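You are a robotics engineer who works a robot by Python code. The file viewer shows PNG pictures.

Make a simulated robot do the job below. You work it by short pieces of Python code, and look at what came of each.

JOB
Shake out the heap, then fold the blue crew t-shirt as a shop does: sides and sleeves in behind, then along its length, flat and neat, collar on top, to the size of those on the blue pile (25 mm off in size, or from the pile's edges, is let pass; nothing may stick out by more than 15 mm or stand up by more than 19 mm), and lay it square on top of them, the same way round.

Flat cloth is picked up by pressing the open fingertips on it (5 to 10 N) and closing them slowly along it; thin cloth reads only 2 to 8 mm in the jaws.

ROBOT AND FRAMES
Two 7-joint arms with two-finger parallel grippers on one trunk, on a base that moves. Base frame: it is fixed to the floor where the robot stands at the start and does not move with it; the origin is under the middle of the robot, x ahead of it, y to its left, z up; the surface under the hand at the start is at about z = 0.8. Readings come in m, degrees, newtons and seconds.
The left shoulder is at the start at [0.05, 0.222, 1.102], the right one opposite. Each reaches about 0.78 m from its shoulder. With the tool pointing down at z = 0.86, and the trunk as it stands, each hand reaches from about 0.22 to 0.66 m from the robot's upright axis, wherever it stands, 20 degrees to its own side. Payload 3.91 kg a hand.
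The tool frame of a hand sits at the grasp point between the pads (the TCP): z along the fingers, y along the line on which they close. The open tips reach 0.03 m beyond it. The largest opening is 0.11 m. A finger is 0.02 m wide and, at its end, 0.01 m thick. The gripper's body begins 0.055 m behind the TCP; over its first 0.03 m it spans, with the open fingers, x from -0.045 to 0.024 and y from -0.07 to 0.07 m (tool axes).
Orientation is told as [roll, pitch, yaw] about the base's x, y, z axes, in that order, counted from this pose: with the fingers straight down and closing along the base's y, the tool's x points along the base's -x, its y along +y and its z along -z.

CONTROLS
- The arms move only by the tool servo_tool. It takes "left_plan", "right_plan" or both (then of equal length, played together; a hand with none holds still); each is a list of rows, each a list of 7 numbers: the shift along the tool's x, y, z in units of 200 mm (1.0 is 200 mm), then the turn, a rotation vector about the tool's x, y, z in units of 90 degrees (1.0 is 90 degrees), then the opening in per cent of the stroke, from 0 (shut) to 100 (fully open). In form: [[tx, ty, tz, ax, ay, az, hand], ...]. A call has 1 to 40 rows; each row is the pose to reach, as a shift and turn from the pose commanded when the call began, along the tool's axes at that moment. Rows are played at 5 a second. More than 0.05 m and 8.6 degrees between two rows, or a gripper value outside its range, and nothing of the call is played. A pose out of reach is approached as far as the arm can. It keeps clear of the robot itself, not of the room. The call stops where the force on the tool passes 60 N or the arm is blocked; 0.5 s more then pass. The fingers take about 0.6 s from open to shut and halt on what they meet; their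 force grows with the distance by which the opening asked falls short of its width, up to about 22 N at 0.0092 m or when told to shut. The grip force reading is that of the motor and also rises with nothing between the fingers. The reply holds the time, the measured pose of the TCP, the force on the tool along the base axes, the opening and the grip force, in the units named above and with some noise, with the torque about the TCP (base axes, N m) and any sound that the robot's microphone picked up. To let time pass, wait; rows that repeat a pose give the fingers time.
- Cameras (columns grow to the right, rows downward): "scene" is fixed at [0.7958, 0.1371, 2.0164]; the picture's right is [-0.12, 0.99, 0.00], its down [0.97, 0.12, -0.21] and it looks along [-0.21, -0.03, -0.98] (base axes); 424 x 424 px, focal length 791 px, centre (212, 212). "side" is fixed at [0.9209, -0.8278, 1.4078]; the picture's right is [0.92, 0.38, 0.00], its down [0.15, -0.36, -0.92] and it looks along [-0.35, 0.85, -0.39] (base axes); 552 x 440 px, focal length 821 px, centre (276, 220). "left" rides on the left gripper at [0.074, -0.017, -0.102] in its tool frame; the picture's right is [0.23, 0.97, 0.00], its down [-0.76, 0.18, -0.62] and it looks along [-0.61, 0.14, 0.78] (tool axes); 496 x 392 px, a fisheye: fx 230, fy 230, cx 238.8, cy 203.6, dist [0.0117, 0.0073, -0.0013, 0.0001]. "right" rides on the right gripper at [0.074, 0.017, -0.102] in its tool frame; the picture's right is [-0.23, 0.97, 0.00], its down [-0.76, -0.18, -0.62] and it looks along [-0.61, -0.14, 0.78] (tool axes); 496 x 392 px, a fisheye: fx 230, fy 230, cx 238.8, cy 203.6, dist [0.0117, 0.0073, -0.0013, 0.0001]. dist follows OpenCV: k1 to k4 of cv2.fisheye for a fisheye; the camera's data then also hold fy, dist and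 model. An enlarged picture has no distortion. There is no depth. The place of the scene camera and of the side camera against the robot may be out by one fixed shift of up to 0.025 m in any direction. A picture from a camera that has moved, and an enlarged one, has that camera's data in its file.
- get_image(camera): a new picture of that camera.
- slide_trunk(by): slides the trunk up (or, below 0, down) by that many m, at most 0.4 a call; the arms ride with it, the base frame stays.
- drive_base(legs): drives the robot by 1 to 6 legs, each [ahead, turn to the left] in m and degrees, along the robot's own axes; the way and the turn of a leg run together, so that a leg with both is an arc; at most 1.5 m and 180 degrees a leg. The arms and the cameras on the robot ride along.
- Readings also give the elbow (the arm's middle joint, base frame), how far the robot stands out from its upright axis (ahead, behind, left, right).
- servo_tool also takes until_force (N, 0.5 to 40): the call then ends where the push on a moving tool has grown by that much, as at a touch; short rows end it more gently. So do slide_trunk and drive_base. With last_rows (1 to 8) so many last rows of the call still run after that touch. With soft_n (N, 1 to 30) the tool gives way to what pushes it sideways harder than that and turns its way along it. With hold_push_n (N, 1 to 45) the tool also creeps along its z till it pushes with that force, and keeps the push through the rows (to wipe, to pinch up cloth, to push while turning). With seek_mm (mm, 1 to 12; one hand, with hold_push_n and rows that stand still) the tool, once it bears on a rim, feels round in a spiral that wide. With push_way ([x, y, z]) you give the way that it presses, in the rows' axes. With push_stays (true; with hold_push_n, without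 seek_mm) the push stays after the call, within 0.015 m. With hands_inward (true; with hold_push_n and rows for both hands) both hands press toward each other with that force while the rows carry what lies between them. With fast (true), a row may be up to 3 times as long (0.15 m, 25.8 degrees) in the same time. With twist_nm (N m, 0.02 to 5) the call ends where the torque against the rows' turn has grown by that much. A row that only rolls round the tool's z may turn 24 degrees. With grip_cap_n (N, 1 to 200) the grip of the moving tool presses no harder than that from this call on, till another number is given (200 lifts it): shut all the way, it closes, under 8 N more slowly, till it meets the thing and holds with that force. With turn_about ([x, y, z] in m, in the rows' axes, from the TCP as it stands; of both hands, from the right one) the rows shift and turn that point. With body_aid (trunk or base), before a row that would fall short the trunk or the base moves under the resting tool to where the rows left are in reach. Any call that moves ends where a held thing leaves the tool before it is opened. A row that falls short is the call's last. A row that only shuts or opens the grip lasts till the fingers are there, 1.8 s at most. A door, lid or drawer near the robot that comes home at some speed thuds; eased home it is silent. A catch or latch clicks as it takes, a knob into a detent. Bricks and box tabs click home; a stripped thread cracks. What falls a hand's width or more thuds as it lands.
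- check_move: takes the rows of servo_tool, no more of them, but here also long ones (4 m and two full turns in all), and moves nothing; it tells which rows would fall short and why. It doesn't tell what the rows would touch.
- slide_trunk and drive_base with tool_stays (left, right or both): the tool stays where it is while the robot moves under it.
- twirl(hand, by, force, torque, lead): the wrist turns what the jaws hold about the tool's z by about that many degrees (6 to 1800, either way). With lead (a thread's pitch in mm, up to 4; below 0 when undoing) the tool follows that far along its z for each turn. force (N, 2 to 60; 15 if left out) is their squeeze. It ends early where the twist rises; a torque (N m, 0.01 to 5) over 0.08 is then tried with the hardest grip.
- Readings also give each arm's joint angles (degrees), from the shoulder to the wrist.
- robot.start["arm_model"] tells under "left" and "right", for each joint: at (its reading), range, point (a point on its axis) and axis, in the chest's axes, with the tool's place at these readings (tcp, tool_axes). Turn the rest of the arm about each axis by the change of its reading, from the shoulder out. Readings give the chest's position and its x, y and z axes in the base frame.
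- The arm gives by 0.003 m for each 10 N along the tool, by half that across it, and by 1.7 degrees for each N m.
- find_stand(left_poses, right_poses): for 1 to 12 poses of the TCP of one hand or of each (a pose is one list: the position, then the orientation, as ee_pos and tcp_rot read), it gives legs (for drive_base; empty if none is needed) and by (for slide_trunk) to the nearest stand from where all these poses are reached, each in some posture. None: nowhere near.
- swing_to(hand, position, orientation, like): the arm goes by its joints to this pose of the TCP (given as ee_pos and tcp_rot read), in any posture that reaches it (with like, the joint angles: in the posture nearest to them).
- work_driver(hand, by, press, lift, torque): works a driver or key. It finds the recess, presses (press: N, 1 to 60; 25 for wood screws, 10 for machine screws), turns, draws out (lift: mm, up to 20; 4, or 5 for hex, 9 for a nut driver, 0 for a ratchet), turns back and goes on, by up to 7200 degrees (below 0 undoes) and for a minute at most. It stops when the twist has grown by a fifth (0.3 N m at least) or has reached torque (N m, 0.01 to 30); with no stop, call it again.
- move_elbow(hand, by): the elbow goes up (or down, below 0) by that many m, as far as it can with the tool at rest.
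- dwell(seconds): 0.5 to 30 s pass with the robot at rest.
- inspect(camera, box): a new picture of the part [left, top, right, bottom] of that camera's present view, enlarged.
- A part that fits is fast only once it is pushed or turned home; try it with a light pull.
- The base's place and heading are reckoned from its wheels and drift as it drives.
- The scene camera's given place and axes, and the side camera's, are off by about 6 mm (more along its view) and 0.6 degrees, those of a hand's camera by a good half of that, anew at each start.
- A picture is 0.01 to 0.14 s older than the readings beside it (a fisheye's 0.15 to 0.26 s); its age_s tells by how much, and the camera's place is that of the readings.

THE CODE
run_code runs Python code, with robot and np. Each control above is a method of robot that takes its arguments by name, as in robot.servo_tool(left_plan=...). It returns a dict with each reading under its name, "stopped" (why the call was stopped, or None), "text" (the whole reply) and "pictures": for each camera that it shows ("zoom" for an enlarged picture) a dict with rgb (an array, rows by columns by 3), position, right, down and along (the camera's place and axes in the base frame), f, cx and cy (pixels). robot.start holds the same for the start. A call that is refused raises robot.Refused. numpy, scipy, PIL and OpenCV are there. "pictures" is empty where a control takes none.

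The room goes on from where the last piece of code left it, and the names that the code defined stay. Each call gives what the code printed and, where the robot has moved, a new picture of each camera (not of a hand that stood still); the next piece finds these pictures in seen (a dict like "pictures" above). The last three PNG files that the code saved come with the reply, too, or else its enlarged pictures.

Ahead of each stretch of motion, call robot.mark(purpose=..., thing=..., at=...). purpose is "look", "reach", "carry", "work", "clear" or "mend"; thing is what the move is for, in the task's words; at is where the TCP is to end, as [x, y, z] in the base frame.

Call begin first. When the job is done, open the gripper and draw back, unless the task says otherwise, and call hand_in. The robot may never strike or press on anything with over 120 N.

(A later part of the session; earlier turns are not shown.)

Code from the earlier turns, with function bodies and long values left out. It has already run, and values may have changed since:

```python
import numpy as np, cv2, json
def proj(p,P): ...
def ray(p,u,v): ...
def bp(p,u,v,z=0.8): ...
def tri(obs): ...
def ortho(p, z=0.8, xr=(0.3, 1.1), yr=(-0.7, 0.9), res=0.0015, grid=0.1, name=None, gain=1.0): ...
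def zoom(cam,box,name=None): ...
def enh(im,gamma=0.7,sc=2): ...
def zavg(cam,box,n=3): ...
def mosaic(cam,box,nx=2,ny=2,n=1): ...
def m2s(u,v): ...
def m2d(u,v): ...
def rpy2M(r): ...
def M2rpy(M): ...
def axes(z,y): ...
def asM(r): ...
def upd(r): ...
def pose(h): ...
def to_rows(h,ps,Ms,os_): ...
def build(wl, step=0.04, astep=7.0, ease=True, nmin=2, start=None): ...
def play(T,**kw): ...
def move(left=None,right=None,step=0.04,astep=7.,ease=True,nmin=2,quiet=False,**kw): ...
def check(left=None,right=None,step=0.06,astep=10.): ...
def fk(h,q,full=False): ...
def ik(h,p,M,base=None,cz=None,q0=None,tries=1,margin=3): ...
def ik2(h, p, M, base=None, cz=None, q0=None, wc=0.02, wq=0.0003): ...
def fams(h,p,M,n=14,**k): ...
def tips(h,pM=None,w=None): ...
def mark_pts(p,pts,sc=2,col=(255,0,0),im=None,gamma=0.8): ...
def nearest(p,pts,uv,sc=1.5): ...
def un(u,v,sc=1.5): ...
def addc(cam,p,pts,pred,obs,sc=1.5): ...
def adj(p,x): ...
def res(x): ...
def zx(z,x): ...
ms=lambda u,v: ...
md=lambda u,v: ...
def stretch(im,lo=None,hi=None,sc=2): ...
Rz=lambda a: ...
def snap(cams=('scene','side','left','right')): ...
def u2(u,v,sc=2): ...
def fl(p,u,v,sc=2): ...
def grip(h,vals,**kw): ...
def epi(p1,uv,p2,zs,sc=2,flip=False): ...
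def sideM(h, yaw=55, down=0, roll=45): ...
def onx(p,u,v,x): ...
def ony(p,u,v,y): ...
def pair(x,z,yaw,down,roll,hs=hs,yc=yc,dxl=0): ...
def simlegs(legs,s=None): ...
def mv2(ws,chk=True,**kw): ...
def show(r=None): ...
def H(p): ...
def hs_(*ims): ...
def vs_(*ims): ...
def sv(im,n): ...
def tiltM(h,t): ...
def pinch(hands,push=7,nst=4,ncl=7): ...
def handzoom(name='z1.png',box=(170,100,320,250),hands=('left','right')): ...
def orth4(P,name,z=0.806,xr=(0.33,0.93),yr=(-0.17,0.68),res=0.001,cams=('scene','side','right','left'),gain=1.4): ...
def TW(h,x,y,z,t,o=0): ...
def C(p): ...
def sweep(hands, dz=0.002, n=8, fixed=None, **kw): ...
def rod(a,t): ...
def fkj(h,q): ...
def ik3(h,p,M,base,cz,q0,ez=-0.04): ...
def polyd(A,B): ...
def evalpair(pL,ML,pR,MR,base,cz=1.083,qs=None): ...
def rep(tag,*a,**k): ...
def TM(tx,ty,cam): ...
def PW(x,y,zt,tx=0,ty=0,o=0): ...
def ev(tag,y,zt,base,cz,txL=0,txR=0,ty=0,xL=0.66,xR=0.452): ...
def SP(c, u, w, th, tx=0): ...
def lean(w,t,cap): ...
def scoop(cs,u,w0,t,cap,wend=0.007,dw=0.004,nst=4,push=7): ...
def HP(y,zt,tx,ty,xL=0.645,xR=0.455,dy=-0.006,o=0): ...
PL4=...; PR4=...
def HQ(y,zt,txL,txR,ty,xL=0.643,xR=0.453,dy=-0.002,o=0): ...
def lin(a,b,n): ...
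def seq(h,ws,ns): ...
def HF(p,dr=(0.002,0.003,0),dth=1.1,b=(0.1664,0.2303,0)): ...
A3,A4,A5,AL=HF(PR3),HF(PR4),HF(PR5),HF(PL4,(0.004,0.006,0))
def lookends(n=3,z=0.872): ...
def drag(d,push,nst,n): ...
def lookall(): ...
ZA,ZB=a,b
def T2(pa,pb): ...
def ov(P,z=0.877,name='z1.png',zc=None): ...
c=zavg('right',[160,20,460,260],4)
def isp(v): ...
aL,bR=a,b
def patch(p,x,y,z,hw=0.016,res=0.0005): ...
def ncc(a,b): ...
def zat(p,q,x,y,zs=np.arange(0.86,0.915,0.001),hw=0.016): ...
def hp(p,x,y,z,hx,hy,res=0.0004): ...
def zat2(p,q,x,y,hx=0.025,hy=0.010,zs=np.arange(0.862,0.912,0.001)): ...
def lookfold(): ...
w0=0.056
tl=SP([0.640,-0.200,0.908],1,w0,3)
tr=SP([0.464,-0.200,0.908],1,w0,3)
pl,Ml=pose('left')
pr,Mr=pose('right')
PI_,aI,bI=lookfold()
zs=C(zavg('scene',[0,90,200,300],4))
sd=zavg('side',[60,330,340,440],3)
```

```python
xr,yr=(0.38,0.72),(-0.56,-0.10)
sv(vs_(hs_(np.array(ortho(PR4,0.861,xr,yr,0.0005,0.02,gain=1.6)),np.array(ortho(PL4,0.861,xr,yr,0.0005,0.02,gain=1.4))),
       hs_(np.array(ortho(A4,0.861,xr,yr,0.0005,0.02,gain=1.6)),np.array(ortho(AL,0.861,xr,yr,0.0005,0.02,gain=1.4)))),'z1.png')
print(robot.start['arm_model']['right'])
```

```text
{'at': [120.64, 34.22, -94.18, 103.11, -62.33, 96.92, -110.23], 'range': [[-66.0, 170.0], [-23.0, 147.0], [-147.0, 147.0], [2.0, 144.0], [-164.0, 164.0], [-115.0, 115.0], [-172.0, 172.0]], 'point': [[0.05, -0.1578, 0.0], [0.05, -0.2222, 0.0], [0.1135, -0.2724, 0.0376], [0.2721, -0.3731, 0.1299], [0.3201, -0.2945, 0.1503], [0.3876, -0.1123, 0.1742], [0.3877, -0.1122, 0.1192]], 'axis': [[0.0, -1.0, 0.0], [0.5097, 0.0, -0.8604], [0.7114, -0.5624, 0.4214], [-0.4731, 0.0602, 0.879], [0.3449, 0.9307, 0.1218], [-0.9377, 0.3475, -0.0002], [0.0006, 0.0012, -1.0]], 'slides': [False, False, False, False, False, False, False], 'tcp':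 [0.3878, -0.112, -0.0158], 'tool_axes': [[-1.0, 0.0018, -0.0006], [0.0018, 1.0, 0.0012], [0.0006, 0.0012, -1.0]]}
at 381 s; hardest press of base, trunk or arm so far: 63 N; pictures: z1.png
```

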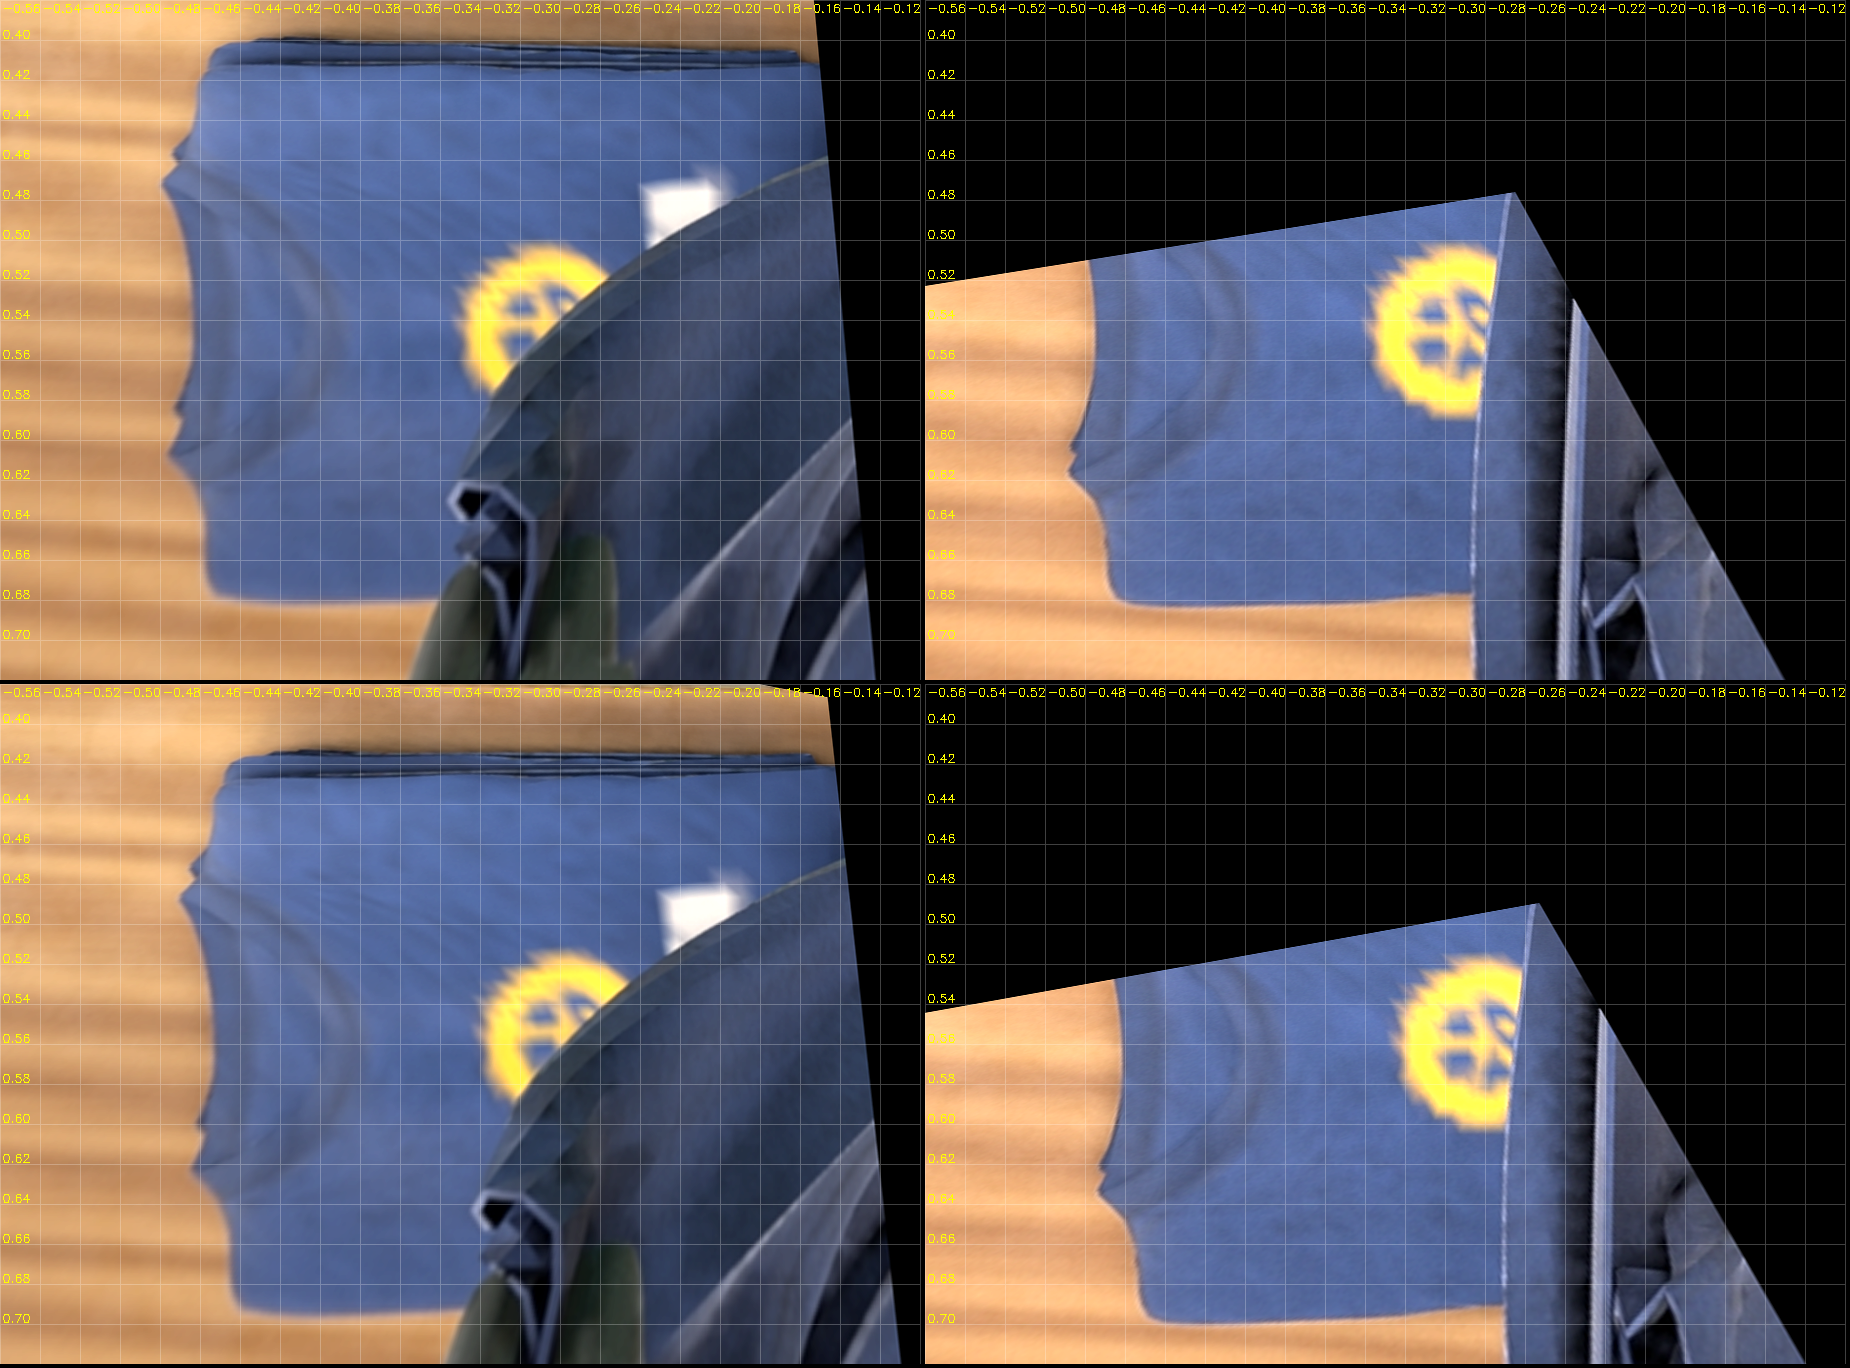

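```python
robot.mark(purpose="reach",thing="collar of the blue crew t-shirt",at=[0.468,-0.43,0.96])
pl,Ml=pose('left'); pr,Mr=pose('right')
r=move(left=[PW(0.634,-0.23,0.935,0,0,25),PW(0.630,-0.36,0.95,0,0,0),PW(0.628,-0.43,0.935,0,-4,0)],right=[PW(0.468,-0.23,0.935,0,0,25),PW(0.468,-0.36,0.95,0,0,0),PW(0.468,-0.43,0.935,0,-4,0)],step=0.04)
def lookcol(z=0.875):
    P=snap()
    a=zavg('left',[100,0,460,260],5); b=zavg('right',[120,20,480,300],5)
    sv(hs_(enh(a['rgb']*1.4),enh(b['rgb']*1.6)),'z2.png')
    oa=ortho(a,z,(0.44,0.72),(-0.54,-0.14),0.00042,0.02,gain=1.6); ob=ortho(b,z,(0.38,0.66),(-0.54,-0.14),0.00042,0.02,gain=1.9)
    sv(hs_(np.array(oa),np.array(ob)),'z1.png'); return P,a,b
PJ,aJ,bJ=lookcol()
```

```text
left joints allow a turn about the tool's z of: [270.0, -90.0] | right joints allow a turn about the tool's z of: [170.0, -180.0]
left [0.6283, -0.4279, 0.9635] [-3.8, 0.1, 0.1] F [-0.8, -0.3, 2.1] w 0.0 g 15.8 q [77, 33, -72, 72, 76, -93, 97] elbow [0.6419, -0.129, 1.122]
right [0.4681, -0.4276, 0.9652] [-4.2, 0.0, 0.0] F [0.7, 2.1, 0.3] w 0.0 g 16.9 q [84, -2, -85, 68, 78, -94, 10] elbow [0.181, -0.445, 1.143]
t 383.2 base [0.1708, -0.0523, -59.6] chest [0.1702, -0.0519, 1.1728]
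at 383 s; hardest press of base, trunk or arm so far: 63 N; pictures: scene, right, left, side, z2.png, z1.png
```

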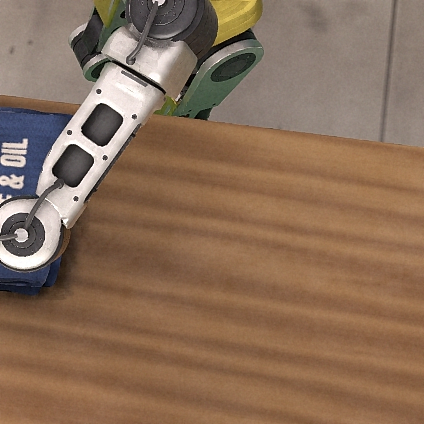

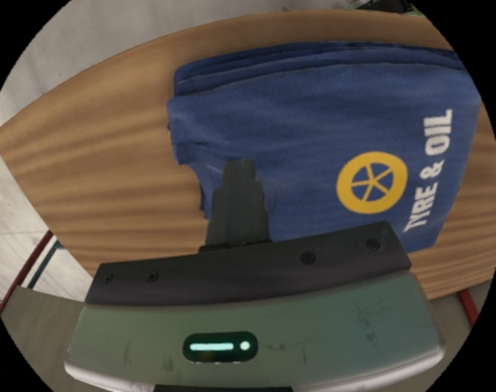

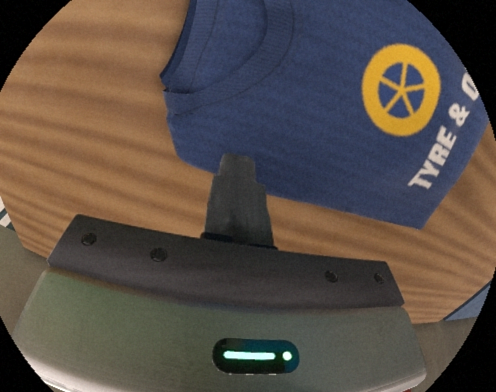

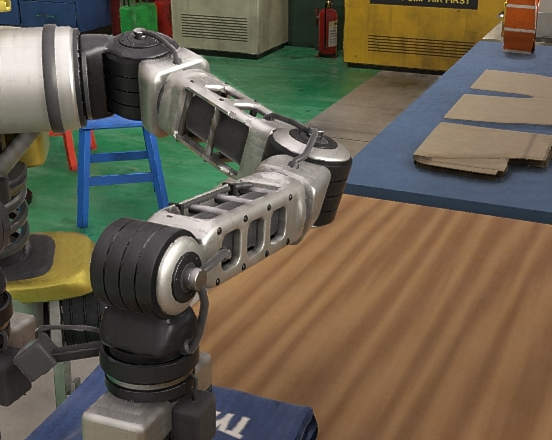

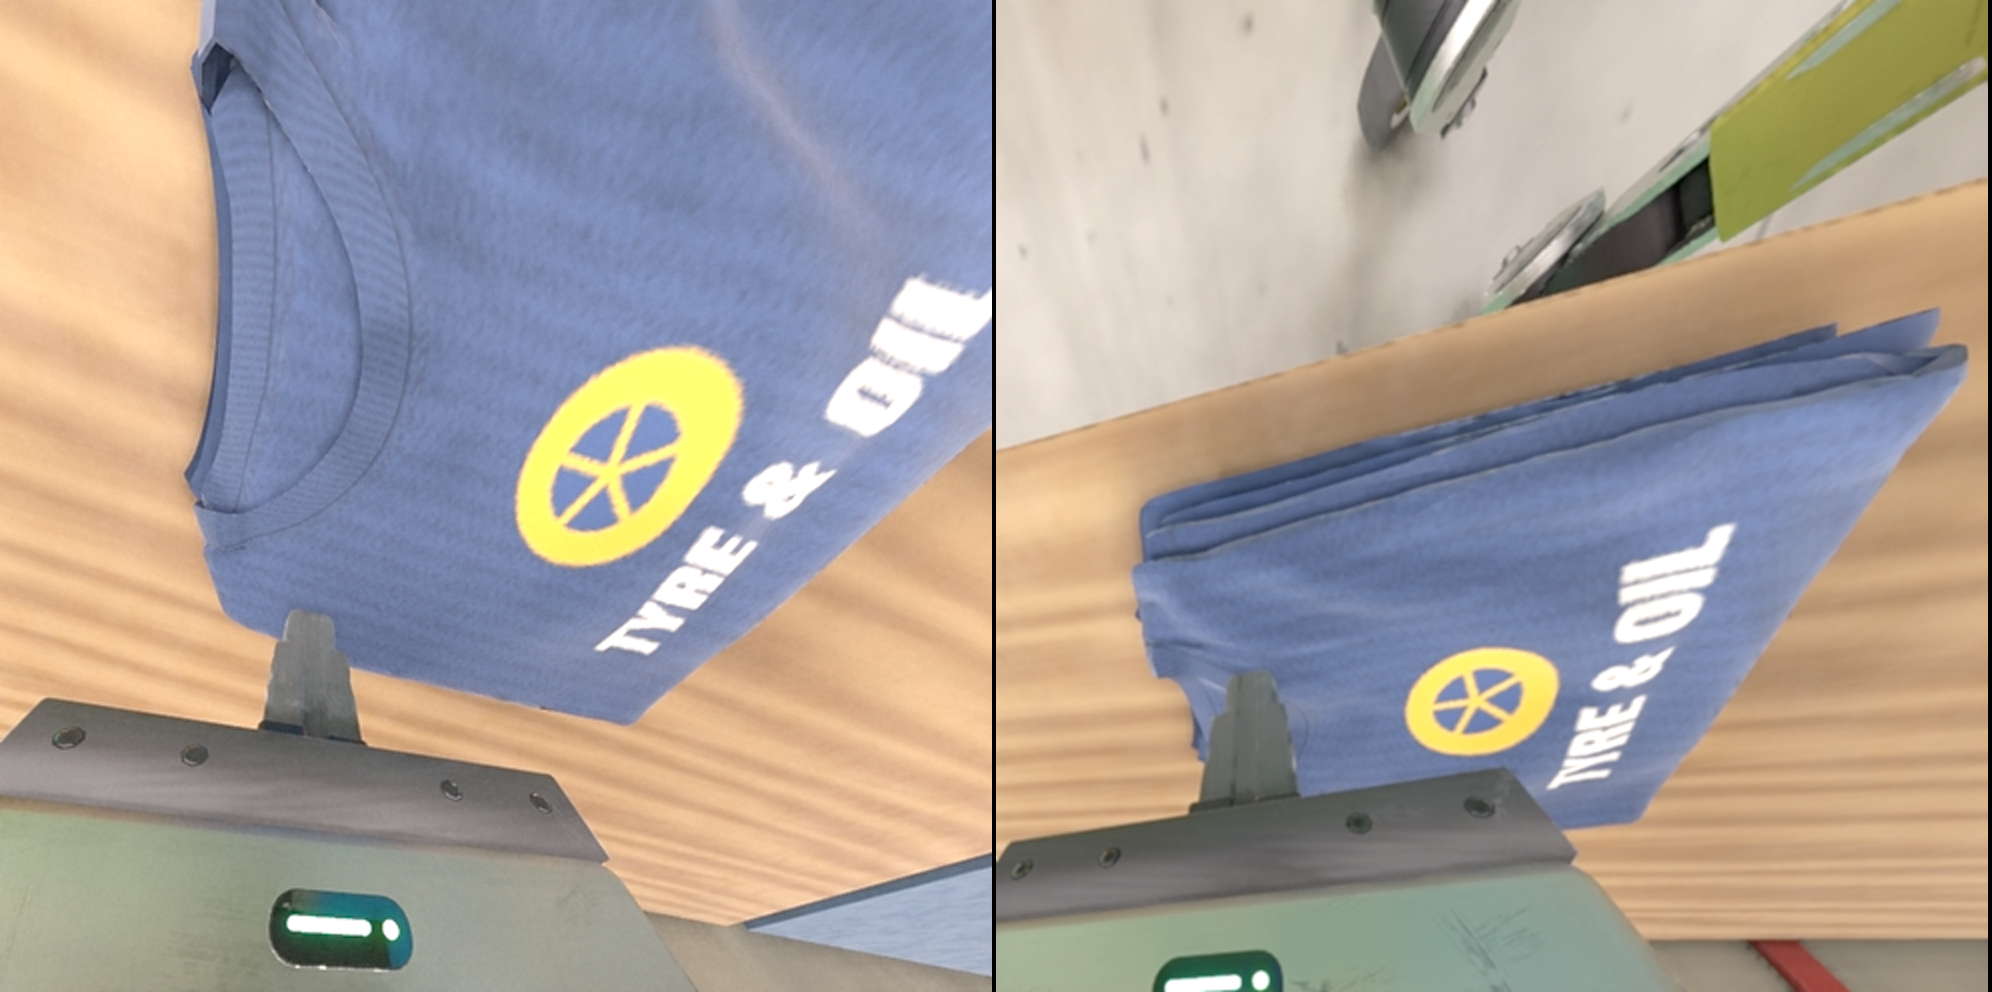

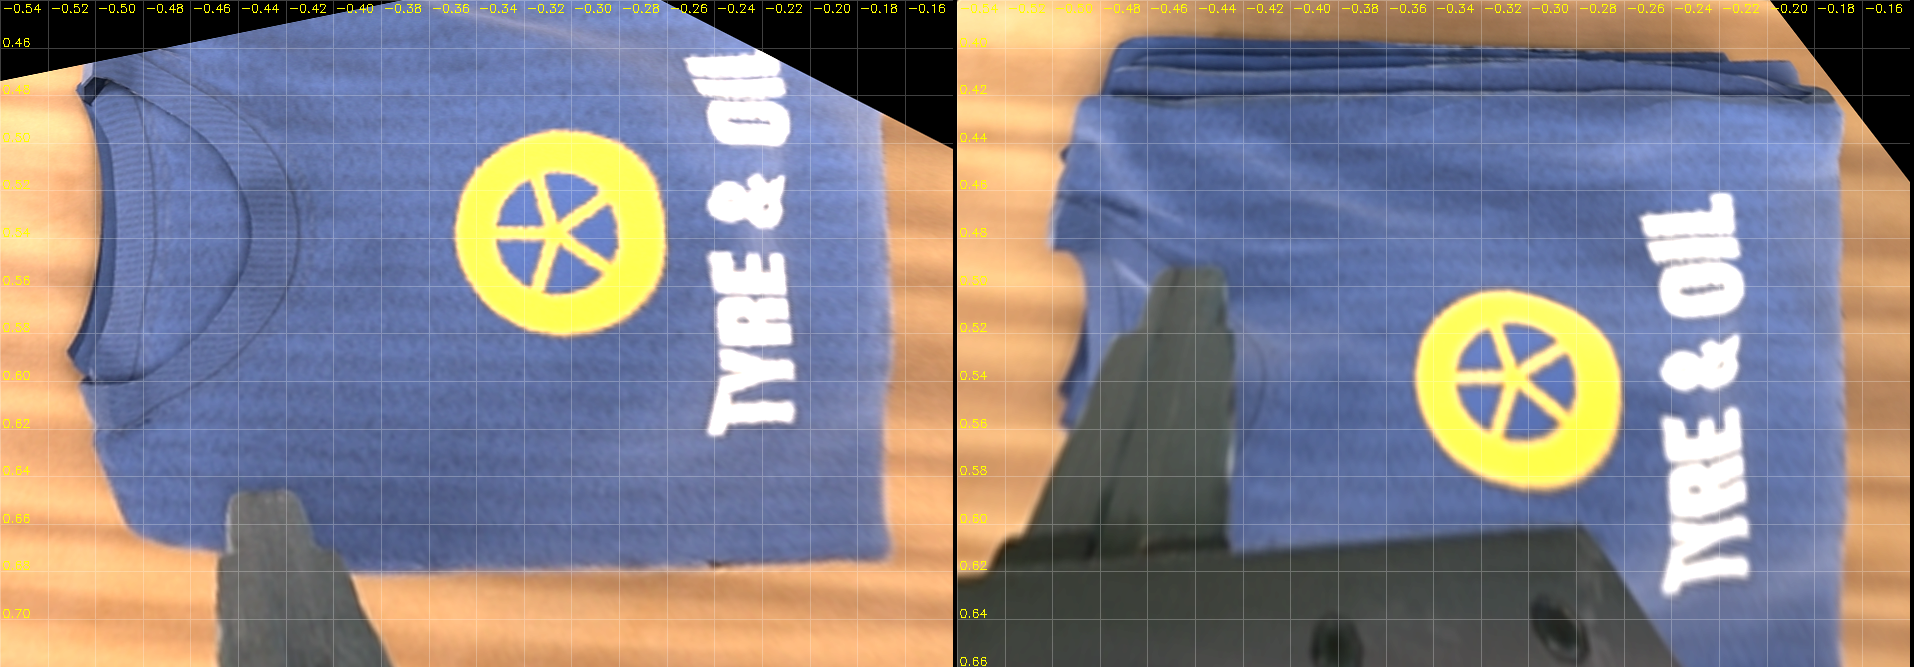

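```python
zt1=zavg('left',[130,50,230,150],6); zt2=zavg('left',[150,0,260,70],6); zt3=zavg('right',[140,70,250,200],6)
sv(hs_(enh(zt1['rgb']*1.5,0.8,1.3),enh(zt2['rgb']*1.5,0.8,1.3),enh(zt3['rgb']*1.8,0.8,1.3)),'z1.png')
zs=C(zavg('scene',[0,90,200,300],4))
sv(np.array(ortho(zs,0.866,(0.40,0.74),(-0.26,-0.09),0.0003,0.02,gain=1.7)),'z2.png')
print(zt1['position'],zt3['position'])
for y in np.arange(-0.19,-0.49,-0.025):
    print(f'{y:.3f}','R',[zat2(bI,bJ,x,y,0.012,0.018) for x in(0.44,0.46,0.48,0.50)],'L',[zat2(aI,aJ,x,y,0.012,0.018) for x in(0.55,0.585,0.61,0.635,0.66)] if y>-0.3 else '')
```

```text
[ 0.5546 -0.4383  1.0663] [ 0.3938 -0.4034  1.0653]
-0.190 R ['0.880(0.37)', '0.878(0.17)', '0.870(0.42)', '0.903(0.13)'] L ['0.881(0.30)', '0.878(0.43)', '0.905(0.42)', '0.902(0.25)', '0.889(0.32)']
-0.215 R ['0.893(0.48)', '0.876(0.66)', '0.892(0.18)', '0.895(0.35)'] L ['0.862(0.54)', '0.881(0.80)', '0.880(0.76)', '0.901(0.39)', '0.912(0.30)']
-0.240 R ['0.862(0.35)', '0.877(0.63)', '0.876(0.28)', '0.884(0.28)'] L ['0.874(0.68)', '0.888(0.76)', '0.885(0.63)', '0.903(0.30)', '0.912(0.63)']
-0.265 R ['0.876(0.57)', '0.877(0.48)', '0.878(0.44)', '0.884(0.66)'] L ['0.885(0.53)', '0.888(0.82)', '0.885(0.60)', '0.883(0.33)', '0.889(0.65)']
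-0.290 R ['0.874(0.50)', '0.887(0.60)', '0.890(0.40)', '0.882(0.86)'] L ['0.888(0.27)', '0.882(0.89)', '0.889(0.48)', '0.893(0.45)', '0.912(0.49)']
-0.315 R ['0.875(0.62)', '0.877(0.60)', '0.891(0.40)', '0.868(0.47)'] L 
-0.340 R ['0.874(0.58)', '0.875(0.74)', '0.872(0.49)', '0.870(0.79)'] L 
-0.365 R ['0.878(0.61)', '0.883(0.78)', '0.895(0.60)', '0.878(0.43)'] L 
-0.390 R ['0.883(0.56)', '0.882(0.70)', '0.882(0.69)', '0.879(0.55)'] L 
-0.415 R ['0.884(0.52)', '0.883(0.64)', '0.878(0.76)', '0.871(0.40)'] L 
-0.440 R ['0.881(0.61)', '0.876(0.68)', '0.876(0.71)', '0.874(0.22)'] L 
-0.465 R ['0.878(0.59)', '0.875(0.83)', '0.875(0.66)', '0.872(0.12)'] L
at 383 s; hardest press of base, trunk or arm so far: 63 N; pictures: z1.png, z2.png
```

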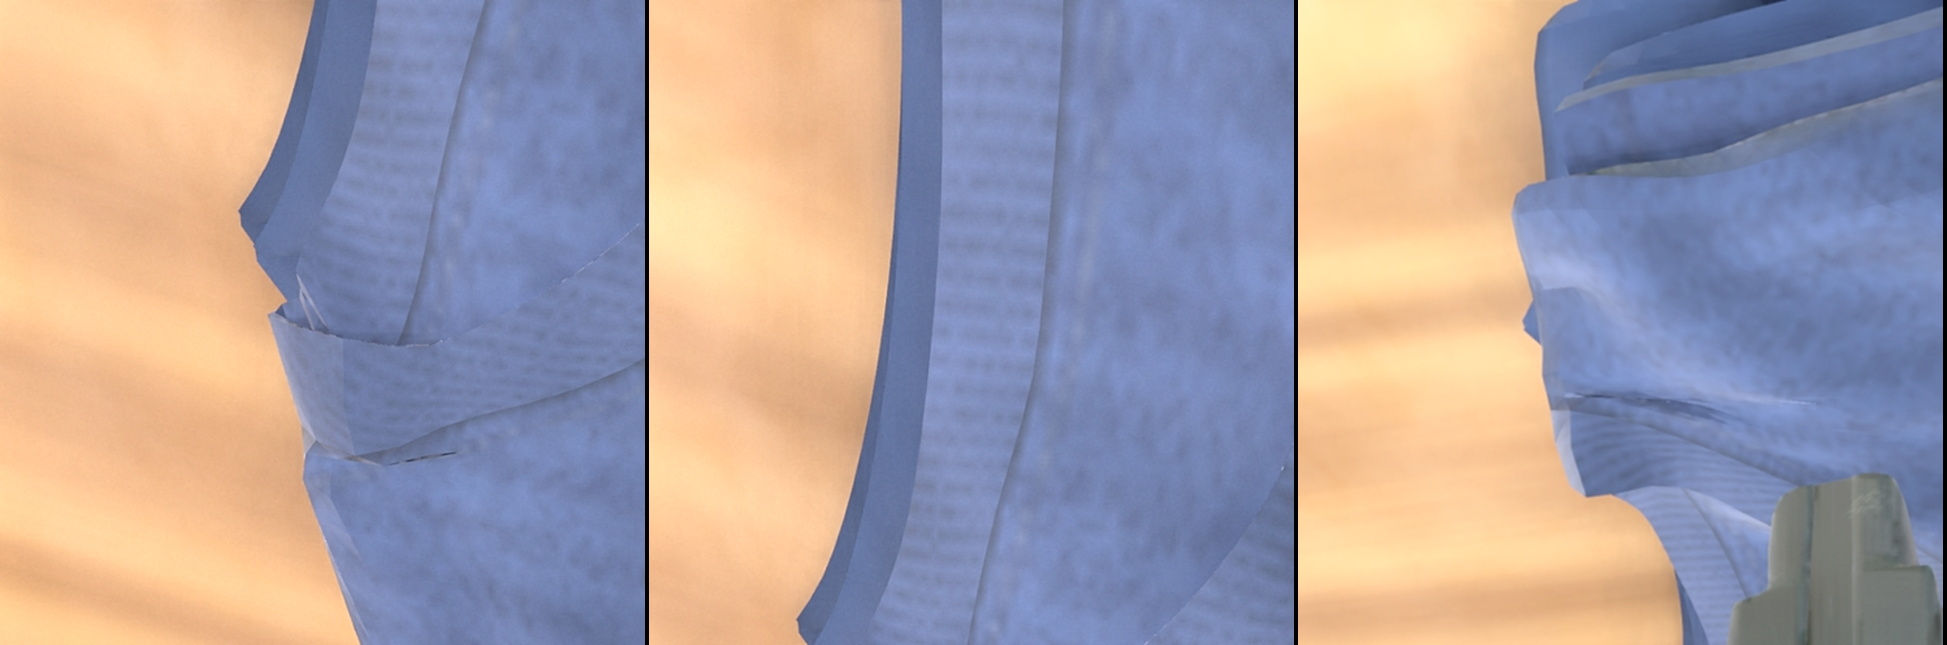

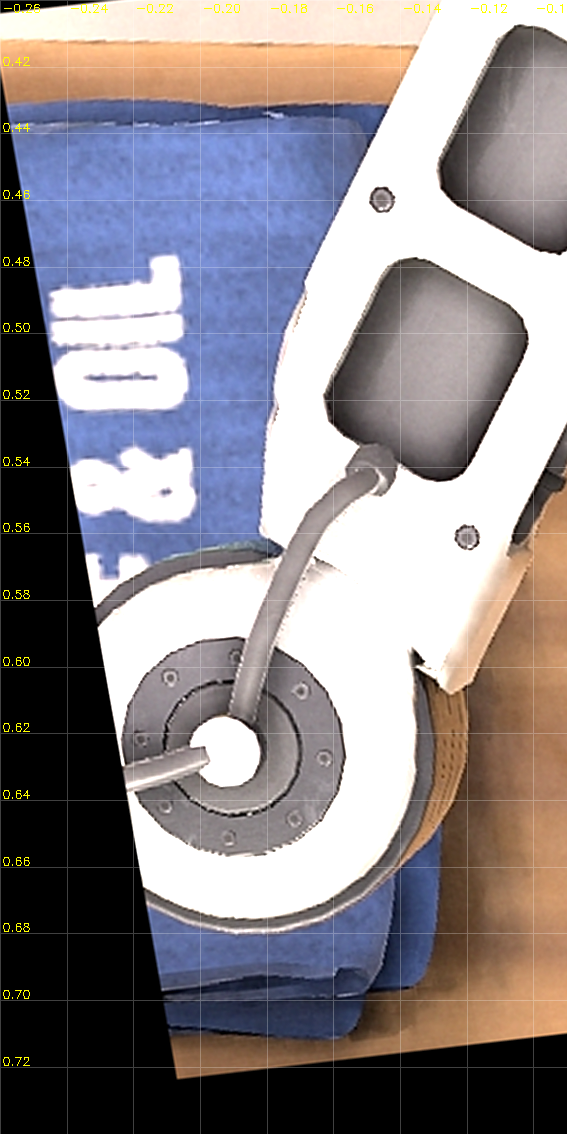

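```python
print('near tip',tri([(zt3,220.8,380.8),(bI,126,386)]))
print('far tip',tri([(zt1,206.2,242.3),(bI,203.5,423.5)]))
print('near shoulder corner',tri([(zt3,(1515-1298)/1.3,195/1.3),(bI,(1164-996)/2,688/2)]))
print('hem corner',tri([(zt3,(1558-1298)/1.3,108/1.3),(bI,(1166-996)/2,663/2)]))
for z in(0.87,0.875,0.88,0.885): print(z,'far tip',np.round(bp(zt1,206.2,242.3,z),4),'near tip',np.round(bp(zt3,220.8,380.8,z),4))
# pile tips from earlier views: bottom shirt's far tip, left cam, two poses
print('bottom far tip L',tri([(ZA,(1192-996)/2,385/2),(zt1,240/1.3,210/1.3)]))
print('bottom far tip LR',tri([(ZA,(1192-996)/2,385/2),(ZB,233/2,655/2)]))
print('mid far tip LR',tri([(ZA,(1225-996)/2,432/2),(ZB,270/2,725/2)]))
print('top far tip LR',tri([(ZA,(1297-996)/2,560/2),(ZB,353/2,830/2)]))
print('pile top near fold corner',tri([(bR,(1530-996)/2,390/2),(c,1058/3,613/3)]))
```

```text
near tip (array([ 0.4848, -0.4987,  0.8772]), [np.float64(0.0006570216225813875), np.float64(0.0006574235506934704)])
far tip (array([ 0.608 , -0.5112,  0.8588]), [np.float64(0.0032871007661200813), np.float64(0.003287058507297843)])
near shoulder corner (array([ 0.4235, -0.4905,  0.8679]), [np.float64(0.0010482035626480448), np.float64(0.0010486314488238932)])
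hem corner (array([ 0.4119, -0.4772,  0.8637]), [np.float64(0.001287846842714804), np.float64(0.0012881824983855977)])
0.87 far tip [ 0.6024 -0.5088  0.87  ] near tip [ 0.4875 -0.5022  0.87  ]
0.875 far tip [ 0.6012 -0.507   0.875 ] near tip [ 0.4851 -0.4997  0.875 ]
0.88 far tip [ 0.6    -0.5052  0.88  ] near tip [ 0.4827 -0.4972  0.88  ]
0.885 far tip [ 0.5987 -0.5034  0.885 ] near tip [ 0.4803 -0.4946  0.885 ]
bottom far tip L (array([ 0.5992, -0.534 ,  0.814 ]), [np.float64(0.0018561768128637652), np.float64(0.0018563107332365374)])
bottom far tip LR (array([ 0.6019, -0.5317,  0.8045]), [np.float64(0.003291003417156956), np.float64(0.0032911655975848067)])
mid far tip LR (array([ 0.6049, -0.5225,  0.8226]), [np.float64(0.003031779150768188), np.float64(0.003031913529625336)])
top far tip LR (array([ 0.6153, -0.5065,  0.8414]), [np.float64(0.002789132127758523), np.float64(0.0027892210884853342)])
pile top near fold corner (array([ 0.4095, -0.1545,  0.8509]), [np.float64(0.0012180801196914944), np.float64(0.001215719275114025)])
at 383 s; hardest press of base, trunk or arm so far: 63 N; pictures: none, as the robot has not moved
```

```python
wl=[PW(0.66,-0.38,1.00,-4,-2,50),PW(0.735,-0.22,1.05,-15,0,100)]
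wr=[PW(0.455,-0.42,1.00,0,-2,50),PW(0.415,-0.39,1.06,0,0,100)]
rr=check(left=wl,right=wr)
if 'short' not in rr['text']:
    robot.mark(purpose="clear",thing="blue crew t-shirt",at=[0.415,-0.39,1.09])
    r=move(left=wl,right=wr,step=0.04)
    PK=snap()
    aK=zavg('left',[40,0,360,240],6); bK=zavg('right',[150,60,420,300],6)
    sv(hs_(enh(aK['rgb']*1.4),enh(bK['rgb']*1.6)),'z2.png')
    zs=C(zavg('scene',[0,90,200,300],4))
    xr,yr=(0.38,0.73),(-0.55,-0.12)
    sv(hs_(np.array(ortho(aK,0.875,xr,yr,0.00055,0.02,gain=1.6)),np.array(ortho(bK,0.875,xr,yr,0.00055,0.02,gain=1.9)),np.array(ortho(zs,0.866,(0.397,0.747),(-0.26,-0.09),0.00055,0.02,gain=1.7))),'z1.png')
```

```text
5 rows: every row is in reach
left joints allow a turn about the tool's z of: [240.0, -90.0] | right joints allow a turn about the tool's z of: [150.0, -190.0]
left [0.7433, -0.2203, 1.079] [-0.2, 15.2, -0.4] F [-0.6, 0.8, -0.3] w 0.1098 g 0.1 q [86, 66, -67, 78, 100, -113, 76] elbow [0.685, 0.032, 1.171]
right [0.4155, -0.3904, 1.0897] [-0.1, -0.2, 0.0] F [0.3, 0.6, -0.6] w 0.1102 g 0.0 q [99, 6, -80, 84, 98, -101, 20] elbow [0.143, -0.467, 1.221]
t 385.4 base [0.1709, -0.0523, -59.6] chest [0.1702, -0.0522, 1.1718]
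at 385 s; hardest press of base, trunk or arm so far: 63 N; pictures: scene, right, left, side, z2.png, z1.png
```

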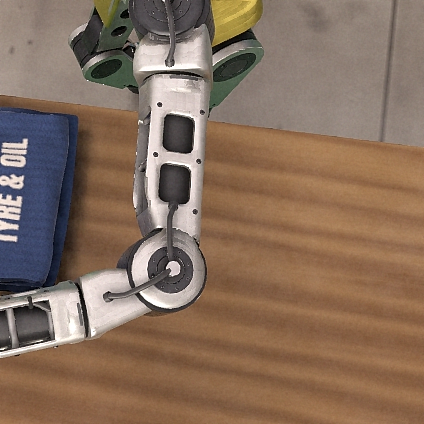

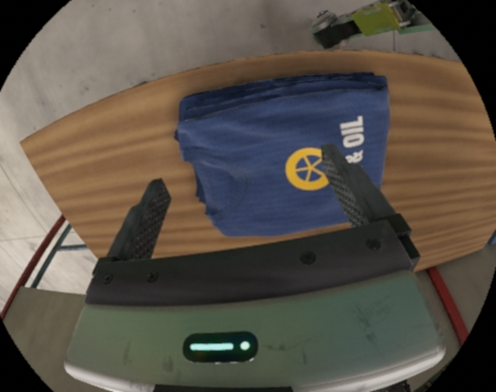

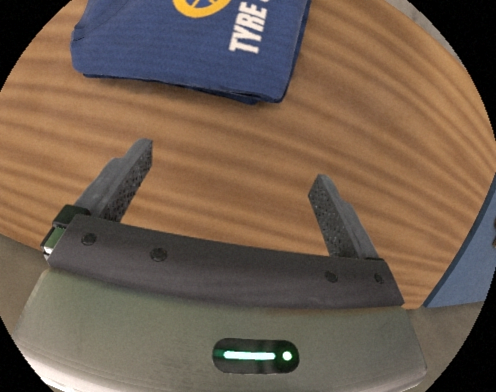

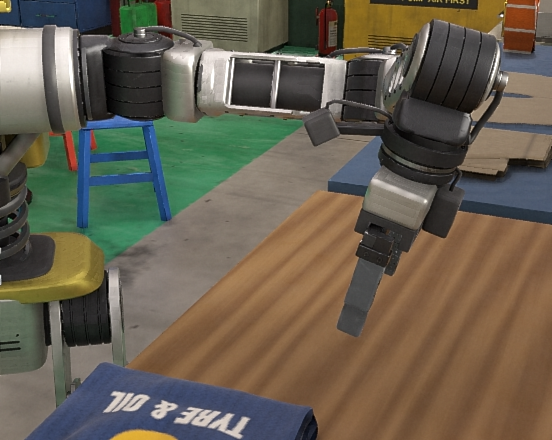

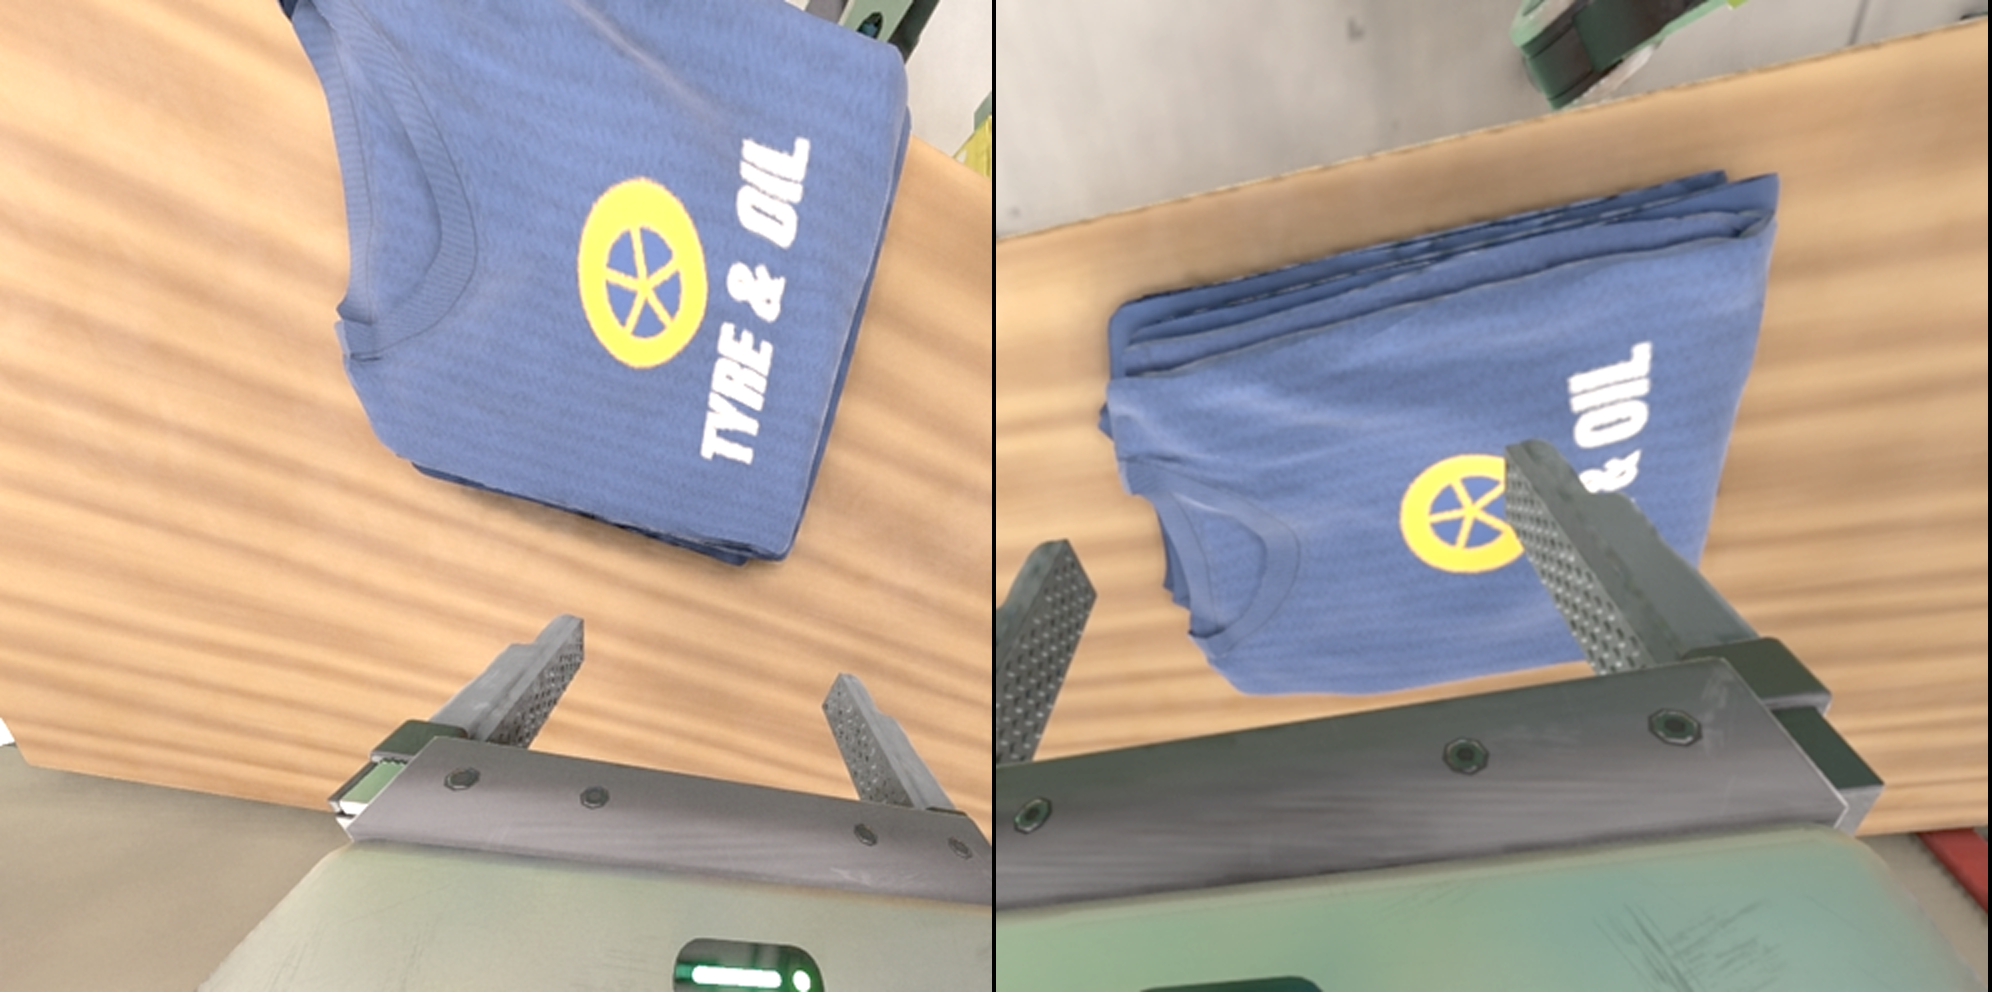

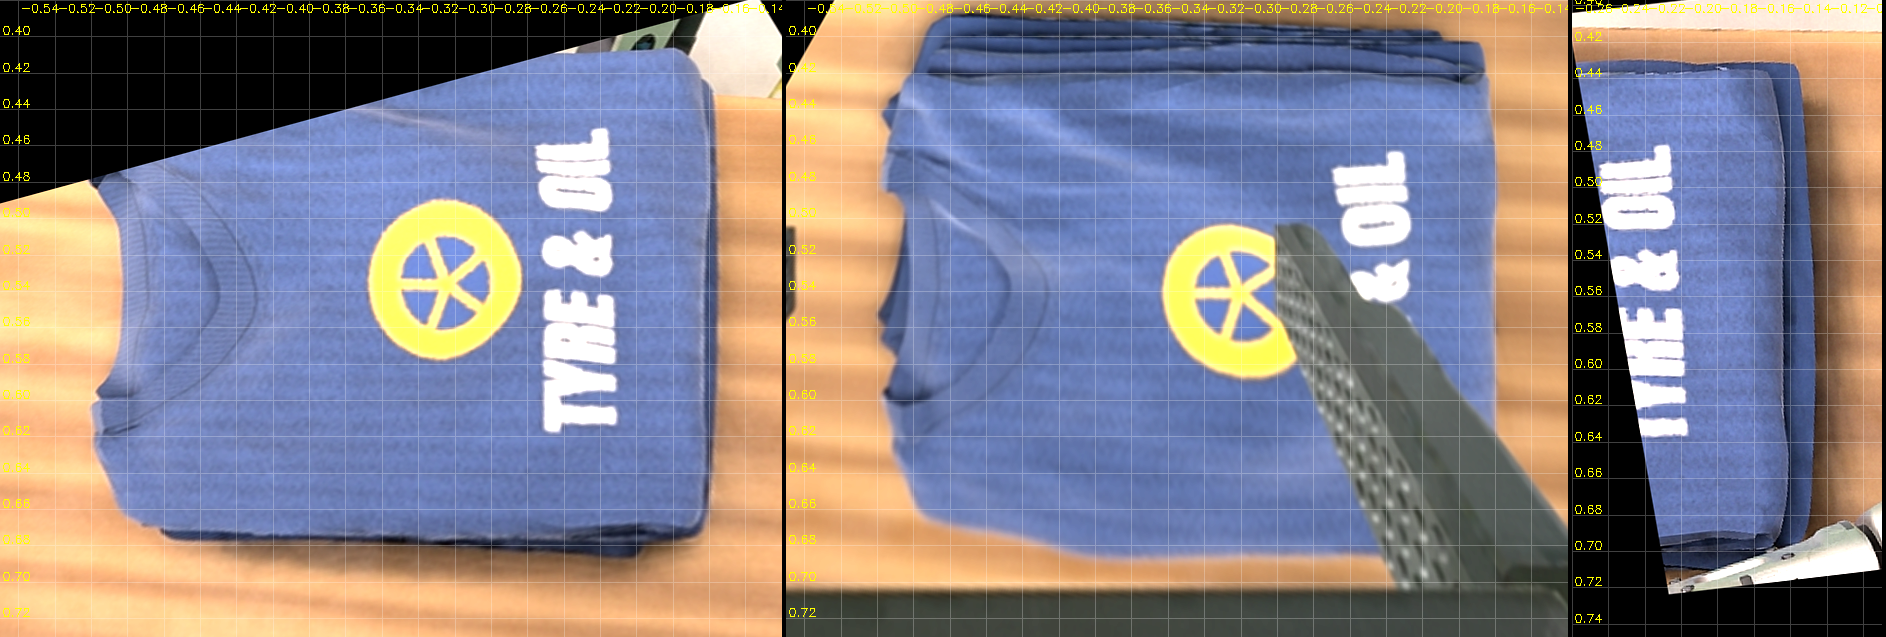

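```python
f1=zavg('left',[60,40,190,130],6); f2=zavg('left',[170,50,310,130],6)
n1=zavg('right',[165,70,285,150],6); n2=zavg('right',[280,55,400,135],6)
sv(vs_(np.array(ortho(f1,0.872,(0.65,0.70),(-0.51,-0.14),0.0002,0.01,gain=1.9)),np.array(ortho(f2,0.872,(0.65,0.70),(-0.51,-0.14),0.0002,0.01,gain=1.9)),
       np.array(ortho(n1,0.872,(0.39,0.44),(-0.51,-0.14),0.0002,0.01,gain=2.3)),np.array(ortho(n2,0.872,(0.39,0.44),(-0.51,-0.14),0.0002,0.01,gain=2.3)),
       np.array(ortho(bJ,0.872,(0.39,0.44),(-0.51,-0.14),0.0002,0.01,gain=2.3))),'z1.png')
print(f1['position'],n1['position'])
xs=(0.44,0.46,0.48,0.50,0.53,0.56,0.585,0.61,0.635,0.655)
print('     ',xs)
for y in np.arange(-0.185,-0.49,-0.025):
    print(f'{y:.3f}',[zat2(aK,aJ,x,y,0.012,0.016) for x in xs[2:]])
print('L-R')
for y in np.arange(-0.185,-0.49,-0.025):
    print(f'{y:.3f}',[zat2(aK,bK,x,y,0.012,0.016) for x in xs])
```

```text
[ 0.6985 -0.237   1.1968] [ 0.3406 -0.3734  1.1911]
      (0.44, 0.46, 0.48, 0.5, 0.53, 0.56, 0.585, 0.61, 0.635, 0.655)
-0.185 ['0.894(0.08)', '0.908(0.26)', '0.884(0.27)', '0.884(0.35)', '0.883(0.51)', '0.881(0.29)', '0.902(0.47)', '0.862(0.30)']
-0.210 ['0.901(0.21)', '0.881(0.40)', '0.878(0.53)', '0.878(0.40)', '0.881(0.44)', '0.881(0.77)', '0.878(0.55)', '0.884(0.59)']
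-0.235 ['0.890(0.40)', '0.893(0.45)', '0.896(0.39)', '0.892(0.32)', '0.887(0.58)', '0.884(0.84)', '0.881(0.53)', '0.901(0.42)']
-0.260 ['0.891(0.42)', '0.884(0.62)', '0.878(0.59)', '0.884(0.53)', '0.887(0.72)', '0.884(0.71)', '0.882(0.55)', '0.902(0.43)']
-0.285 ['0.892(0.25)', '0.878(0.48)', '0.876(0.84)', '0.909(0.32)', '0.883(0.91)', '0.888(0.56)', '0.886(0.53)', '0.887(0.54)']
-0.310 ['0.897(0.42)', '0.883(0.54)', '0.874(0.59)', '0.874(0.58)', '0.882(0.92)', '0.908(0.59)', '0.887(0.58)', '0.888(0.52)']
-0.335 ['0.891(0.54)', '0.879(0.79)', '0.875(0.78)', '0.871(0.85)', '0.884(0.73)', '0.885(0.60)', '0.888(0.62)', '0.872(0.44)']
-0.360 ['0.888(0.62)', '0.884(0.59)', '0.874(0.91)', '0.873(0.66)', '0.906(0.50)', '0.904(0.56)', '0.888(0.64)', '0.869(0.50)']
-0.385 ['0.888(0.73)', '0.887(0.53)', '0.878(0.50)', '0.878(0.43)', '0.880(0.52)', '0.902(0.54)', '0.865(0.59)', '0.867(0.59)']
-0.410 ['0.886(0.42)', '0.889(0.34)', '0.869(0.26)', '0.895(0.41)', '0.879(0.47)', '0.879(0.54)', '0.885(0.60)', '0.865(0.45)']
-0.435 ['0.898(0.11)', '0.874(0.57)', '0.868(0.64)', '0.871(0.68)', '0.874(0.53)', '0.879(0.49)', '0.884(0.50)', '0.865(0.24)']
-0.460 ['0.862(0.22)', '0.871(0.48)', '0.867(0.44)', '0.871(0.48)', '0.874(0.61)', '0.877(0.44)', '0.862(0.38)', '0.880(0.53)']
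-0.485 ['0.862(0.35)', '0.889(0.22)', '0.865(0.26)', '0.868(0.14)', '0.875(0.28)', '0.877(0.40)', '0.863(0.47)', '0.862(0.46)']
L-R
-0.185 ['0.867(0.45)', '0.886(0.48)', '0.886(0.47)', '0.877(0.48)', '0.878(0.41)', '0.865(0.25)', '0.889(0.16)', '0.901(0.25)', '0.876(0.18)', '0.909(0.14)']
-0.210 ['0.888(0.60)', '0.886(0.96)', '0.887(0.89)', '0.889(0.89)', '0.887(0.88)', '0.865(0.27)', '0.869(0.18)', '0.906(0.29)', '0.907(0.15)', '0.865(0.15)']
-0.235 ['0.887(0.66)', '0.886(0.96)', '0.895(0.51)', '0.891(0.68)', '0.889(0.43)', '0.865(0.22)', '0.896(0.25)', '0.874(0.22)', '0.879(0.11)', '0.866(0.27)']
-0.260 ['0.898(0.41)', '0.886(0.92)', '0.889(0.43)', '0.892(0.79)', '0.892(0.32)', '0.888(0.01)', '0.894(0.25)', '0.875(0.15)', '0.887(0.36)', '0.865(0.53)']
-0.285 ['0.885(0.43)', '0.868(0.30)', '0.883(0.38)', '0.888(0.40)', '0.882(0.56)', '0.882(0.34)', '0.887(0.64)', '0.866(0.55)', '0.868(0.48)', '0.866(0.60)']
-0.310 ['0.881(0.45)', '0.872(0.66)', '0.892(0.47)', '0.886(0.56)', '0.880(0.59)', '0.881(0.70)', '0.883(0.63)', '0.876(0.51)', '0.890(0.46)', '0.866(0.60)']
-0.335 ['0.870(0.53)', '0.880(0.37)', '0.888(0.34)', '0.884(0.87)', '0.882(0.60)', '0.876(0.67)', '0.880(0.83)', '0.898(0.54)', '0.890(0.50)', '0.867(0.54)']
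-0.360 ['0.871(0.38)', '0.870(0.30)', '0.886(0.31)', '0.883(0.60)', '0.890(0.39)', '0.881(0.50)', '0.895(0.51)', '0.862(0.45)', '0.889(0.49)', '0.910(0.59)']
-0.385 ['0.878(0.40)', '0.868(0.50)', '0.886(0.74)', '0.886(0.39)', '0.869(0.39)', '0.880(0.31)', '0.893(0.48)', '0.894(0.55)', '0.863(0.50)', '0.865(0.56)']
-0.410 ['0.875(0.24)', '0.890(0.40)', '0.886(0.62)', '0.888(0.49)', '0.889(0.17)', '0.878(0.54)', '0.879(0.40)', '0.892(0.49)', '0.896(0.47)', '0.895(0.49)']
-0.435 ['0.871(0.00)', '0.886(0.33)', '0.877(0.19)', '0.887(0.34)', '0.880(0.34)', '0.877(0.57)', '0.879(0.60)', '0.891(0.47)', '0.871(0.52)', '0.873(0.45)']
-0.460 ['0.863(0.00)', '0.864(0.10)', '0.877(0.39)', '0.877(0.27)', '0.882(0.59)', '0.863(0.27)', '0.878(0.54)', '0.901(0.40)', '0.870(0.58)', '0.871(0.33)']
-0.485 ['0.862(0.00)', '0.874(0.22)', '0.862(0.24)', '0.869(0.39)', '0.862(0.38)', '0.866(0.22)', '0.876(0.63)', '0.912(0.52)', '0.911(0.36)', '0.891(0.17)']
at 385 s; hardest press of base, trunk or arm so far: 63 N; pictures: z1.png
```

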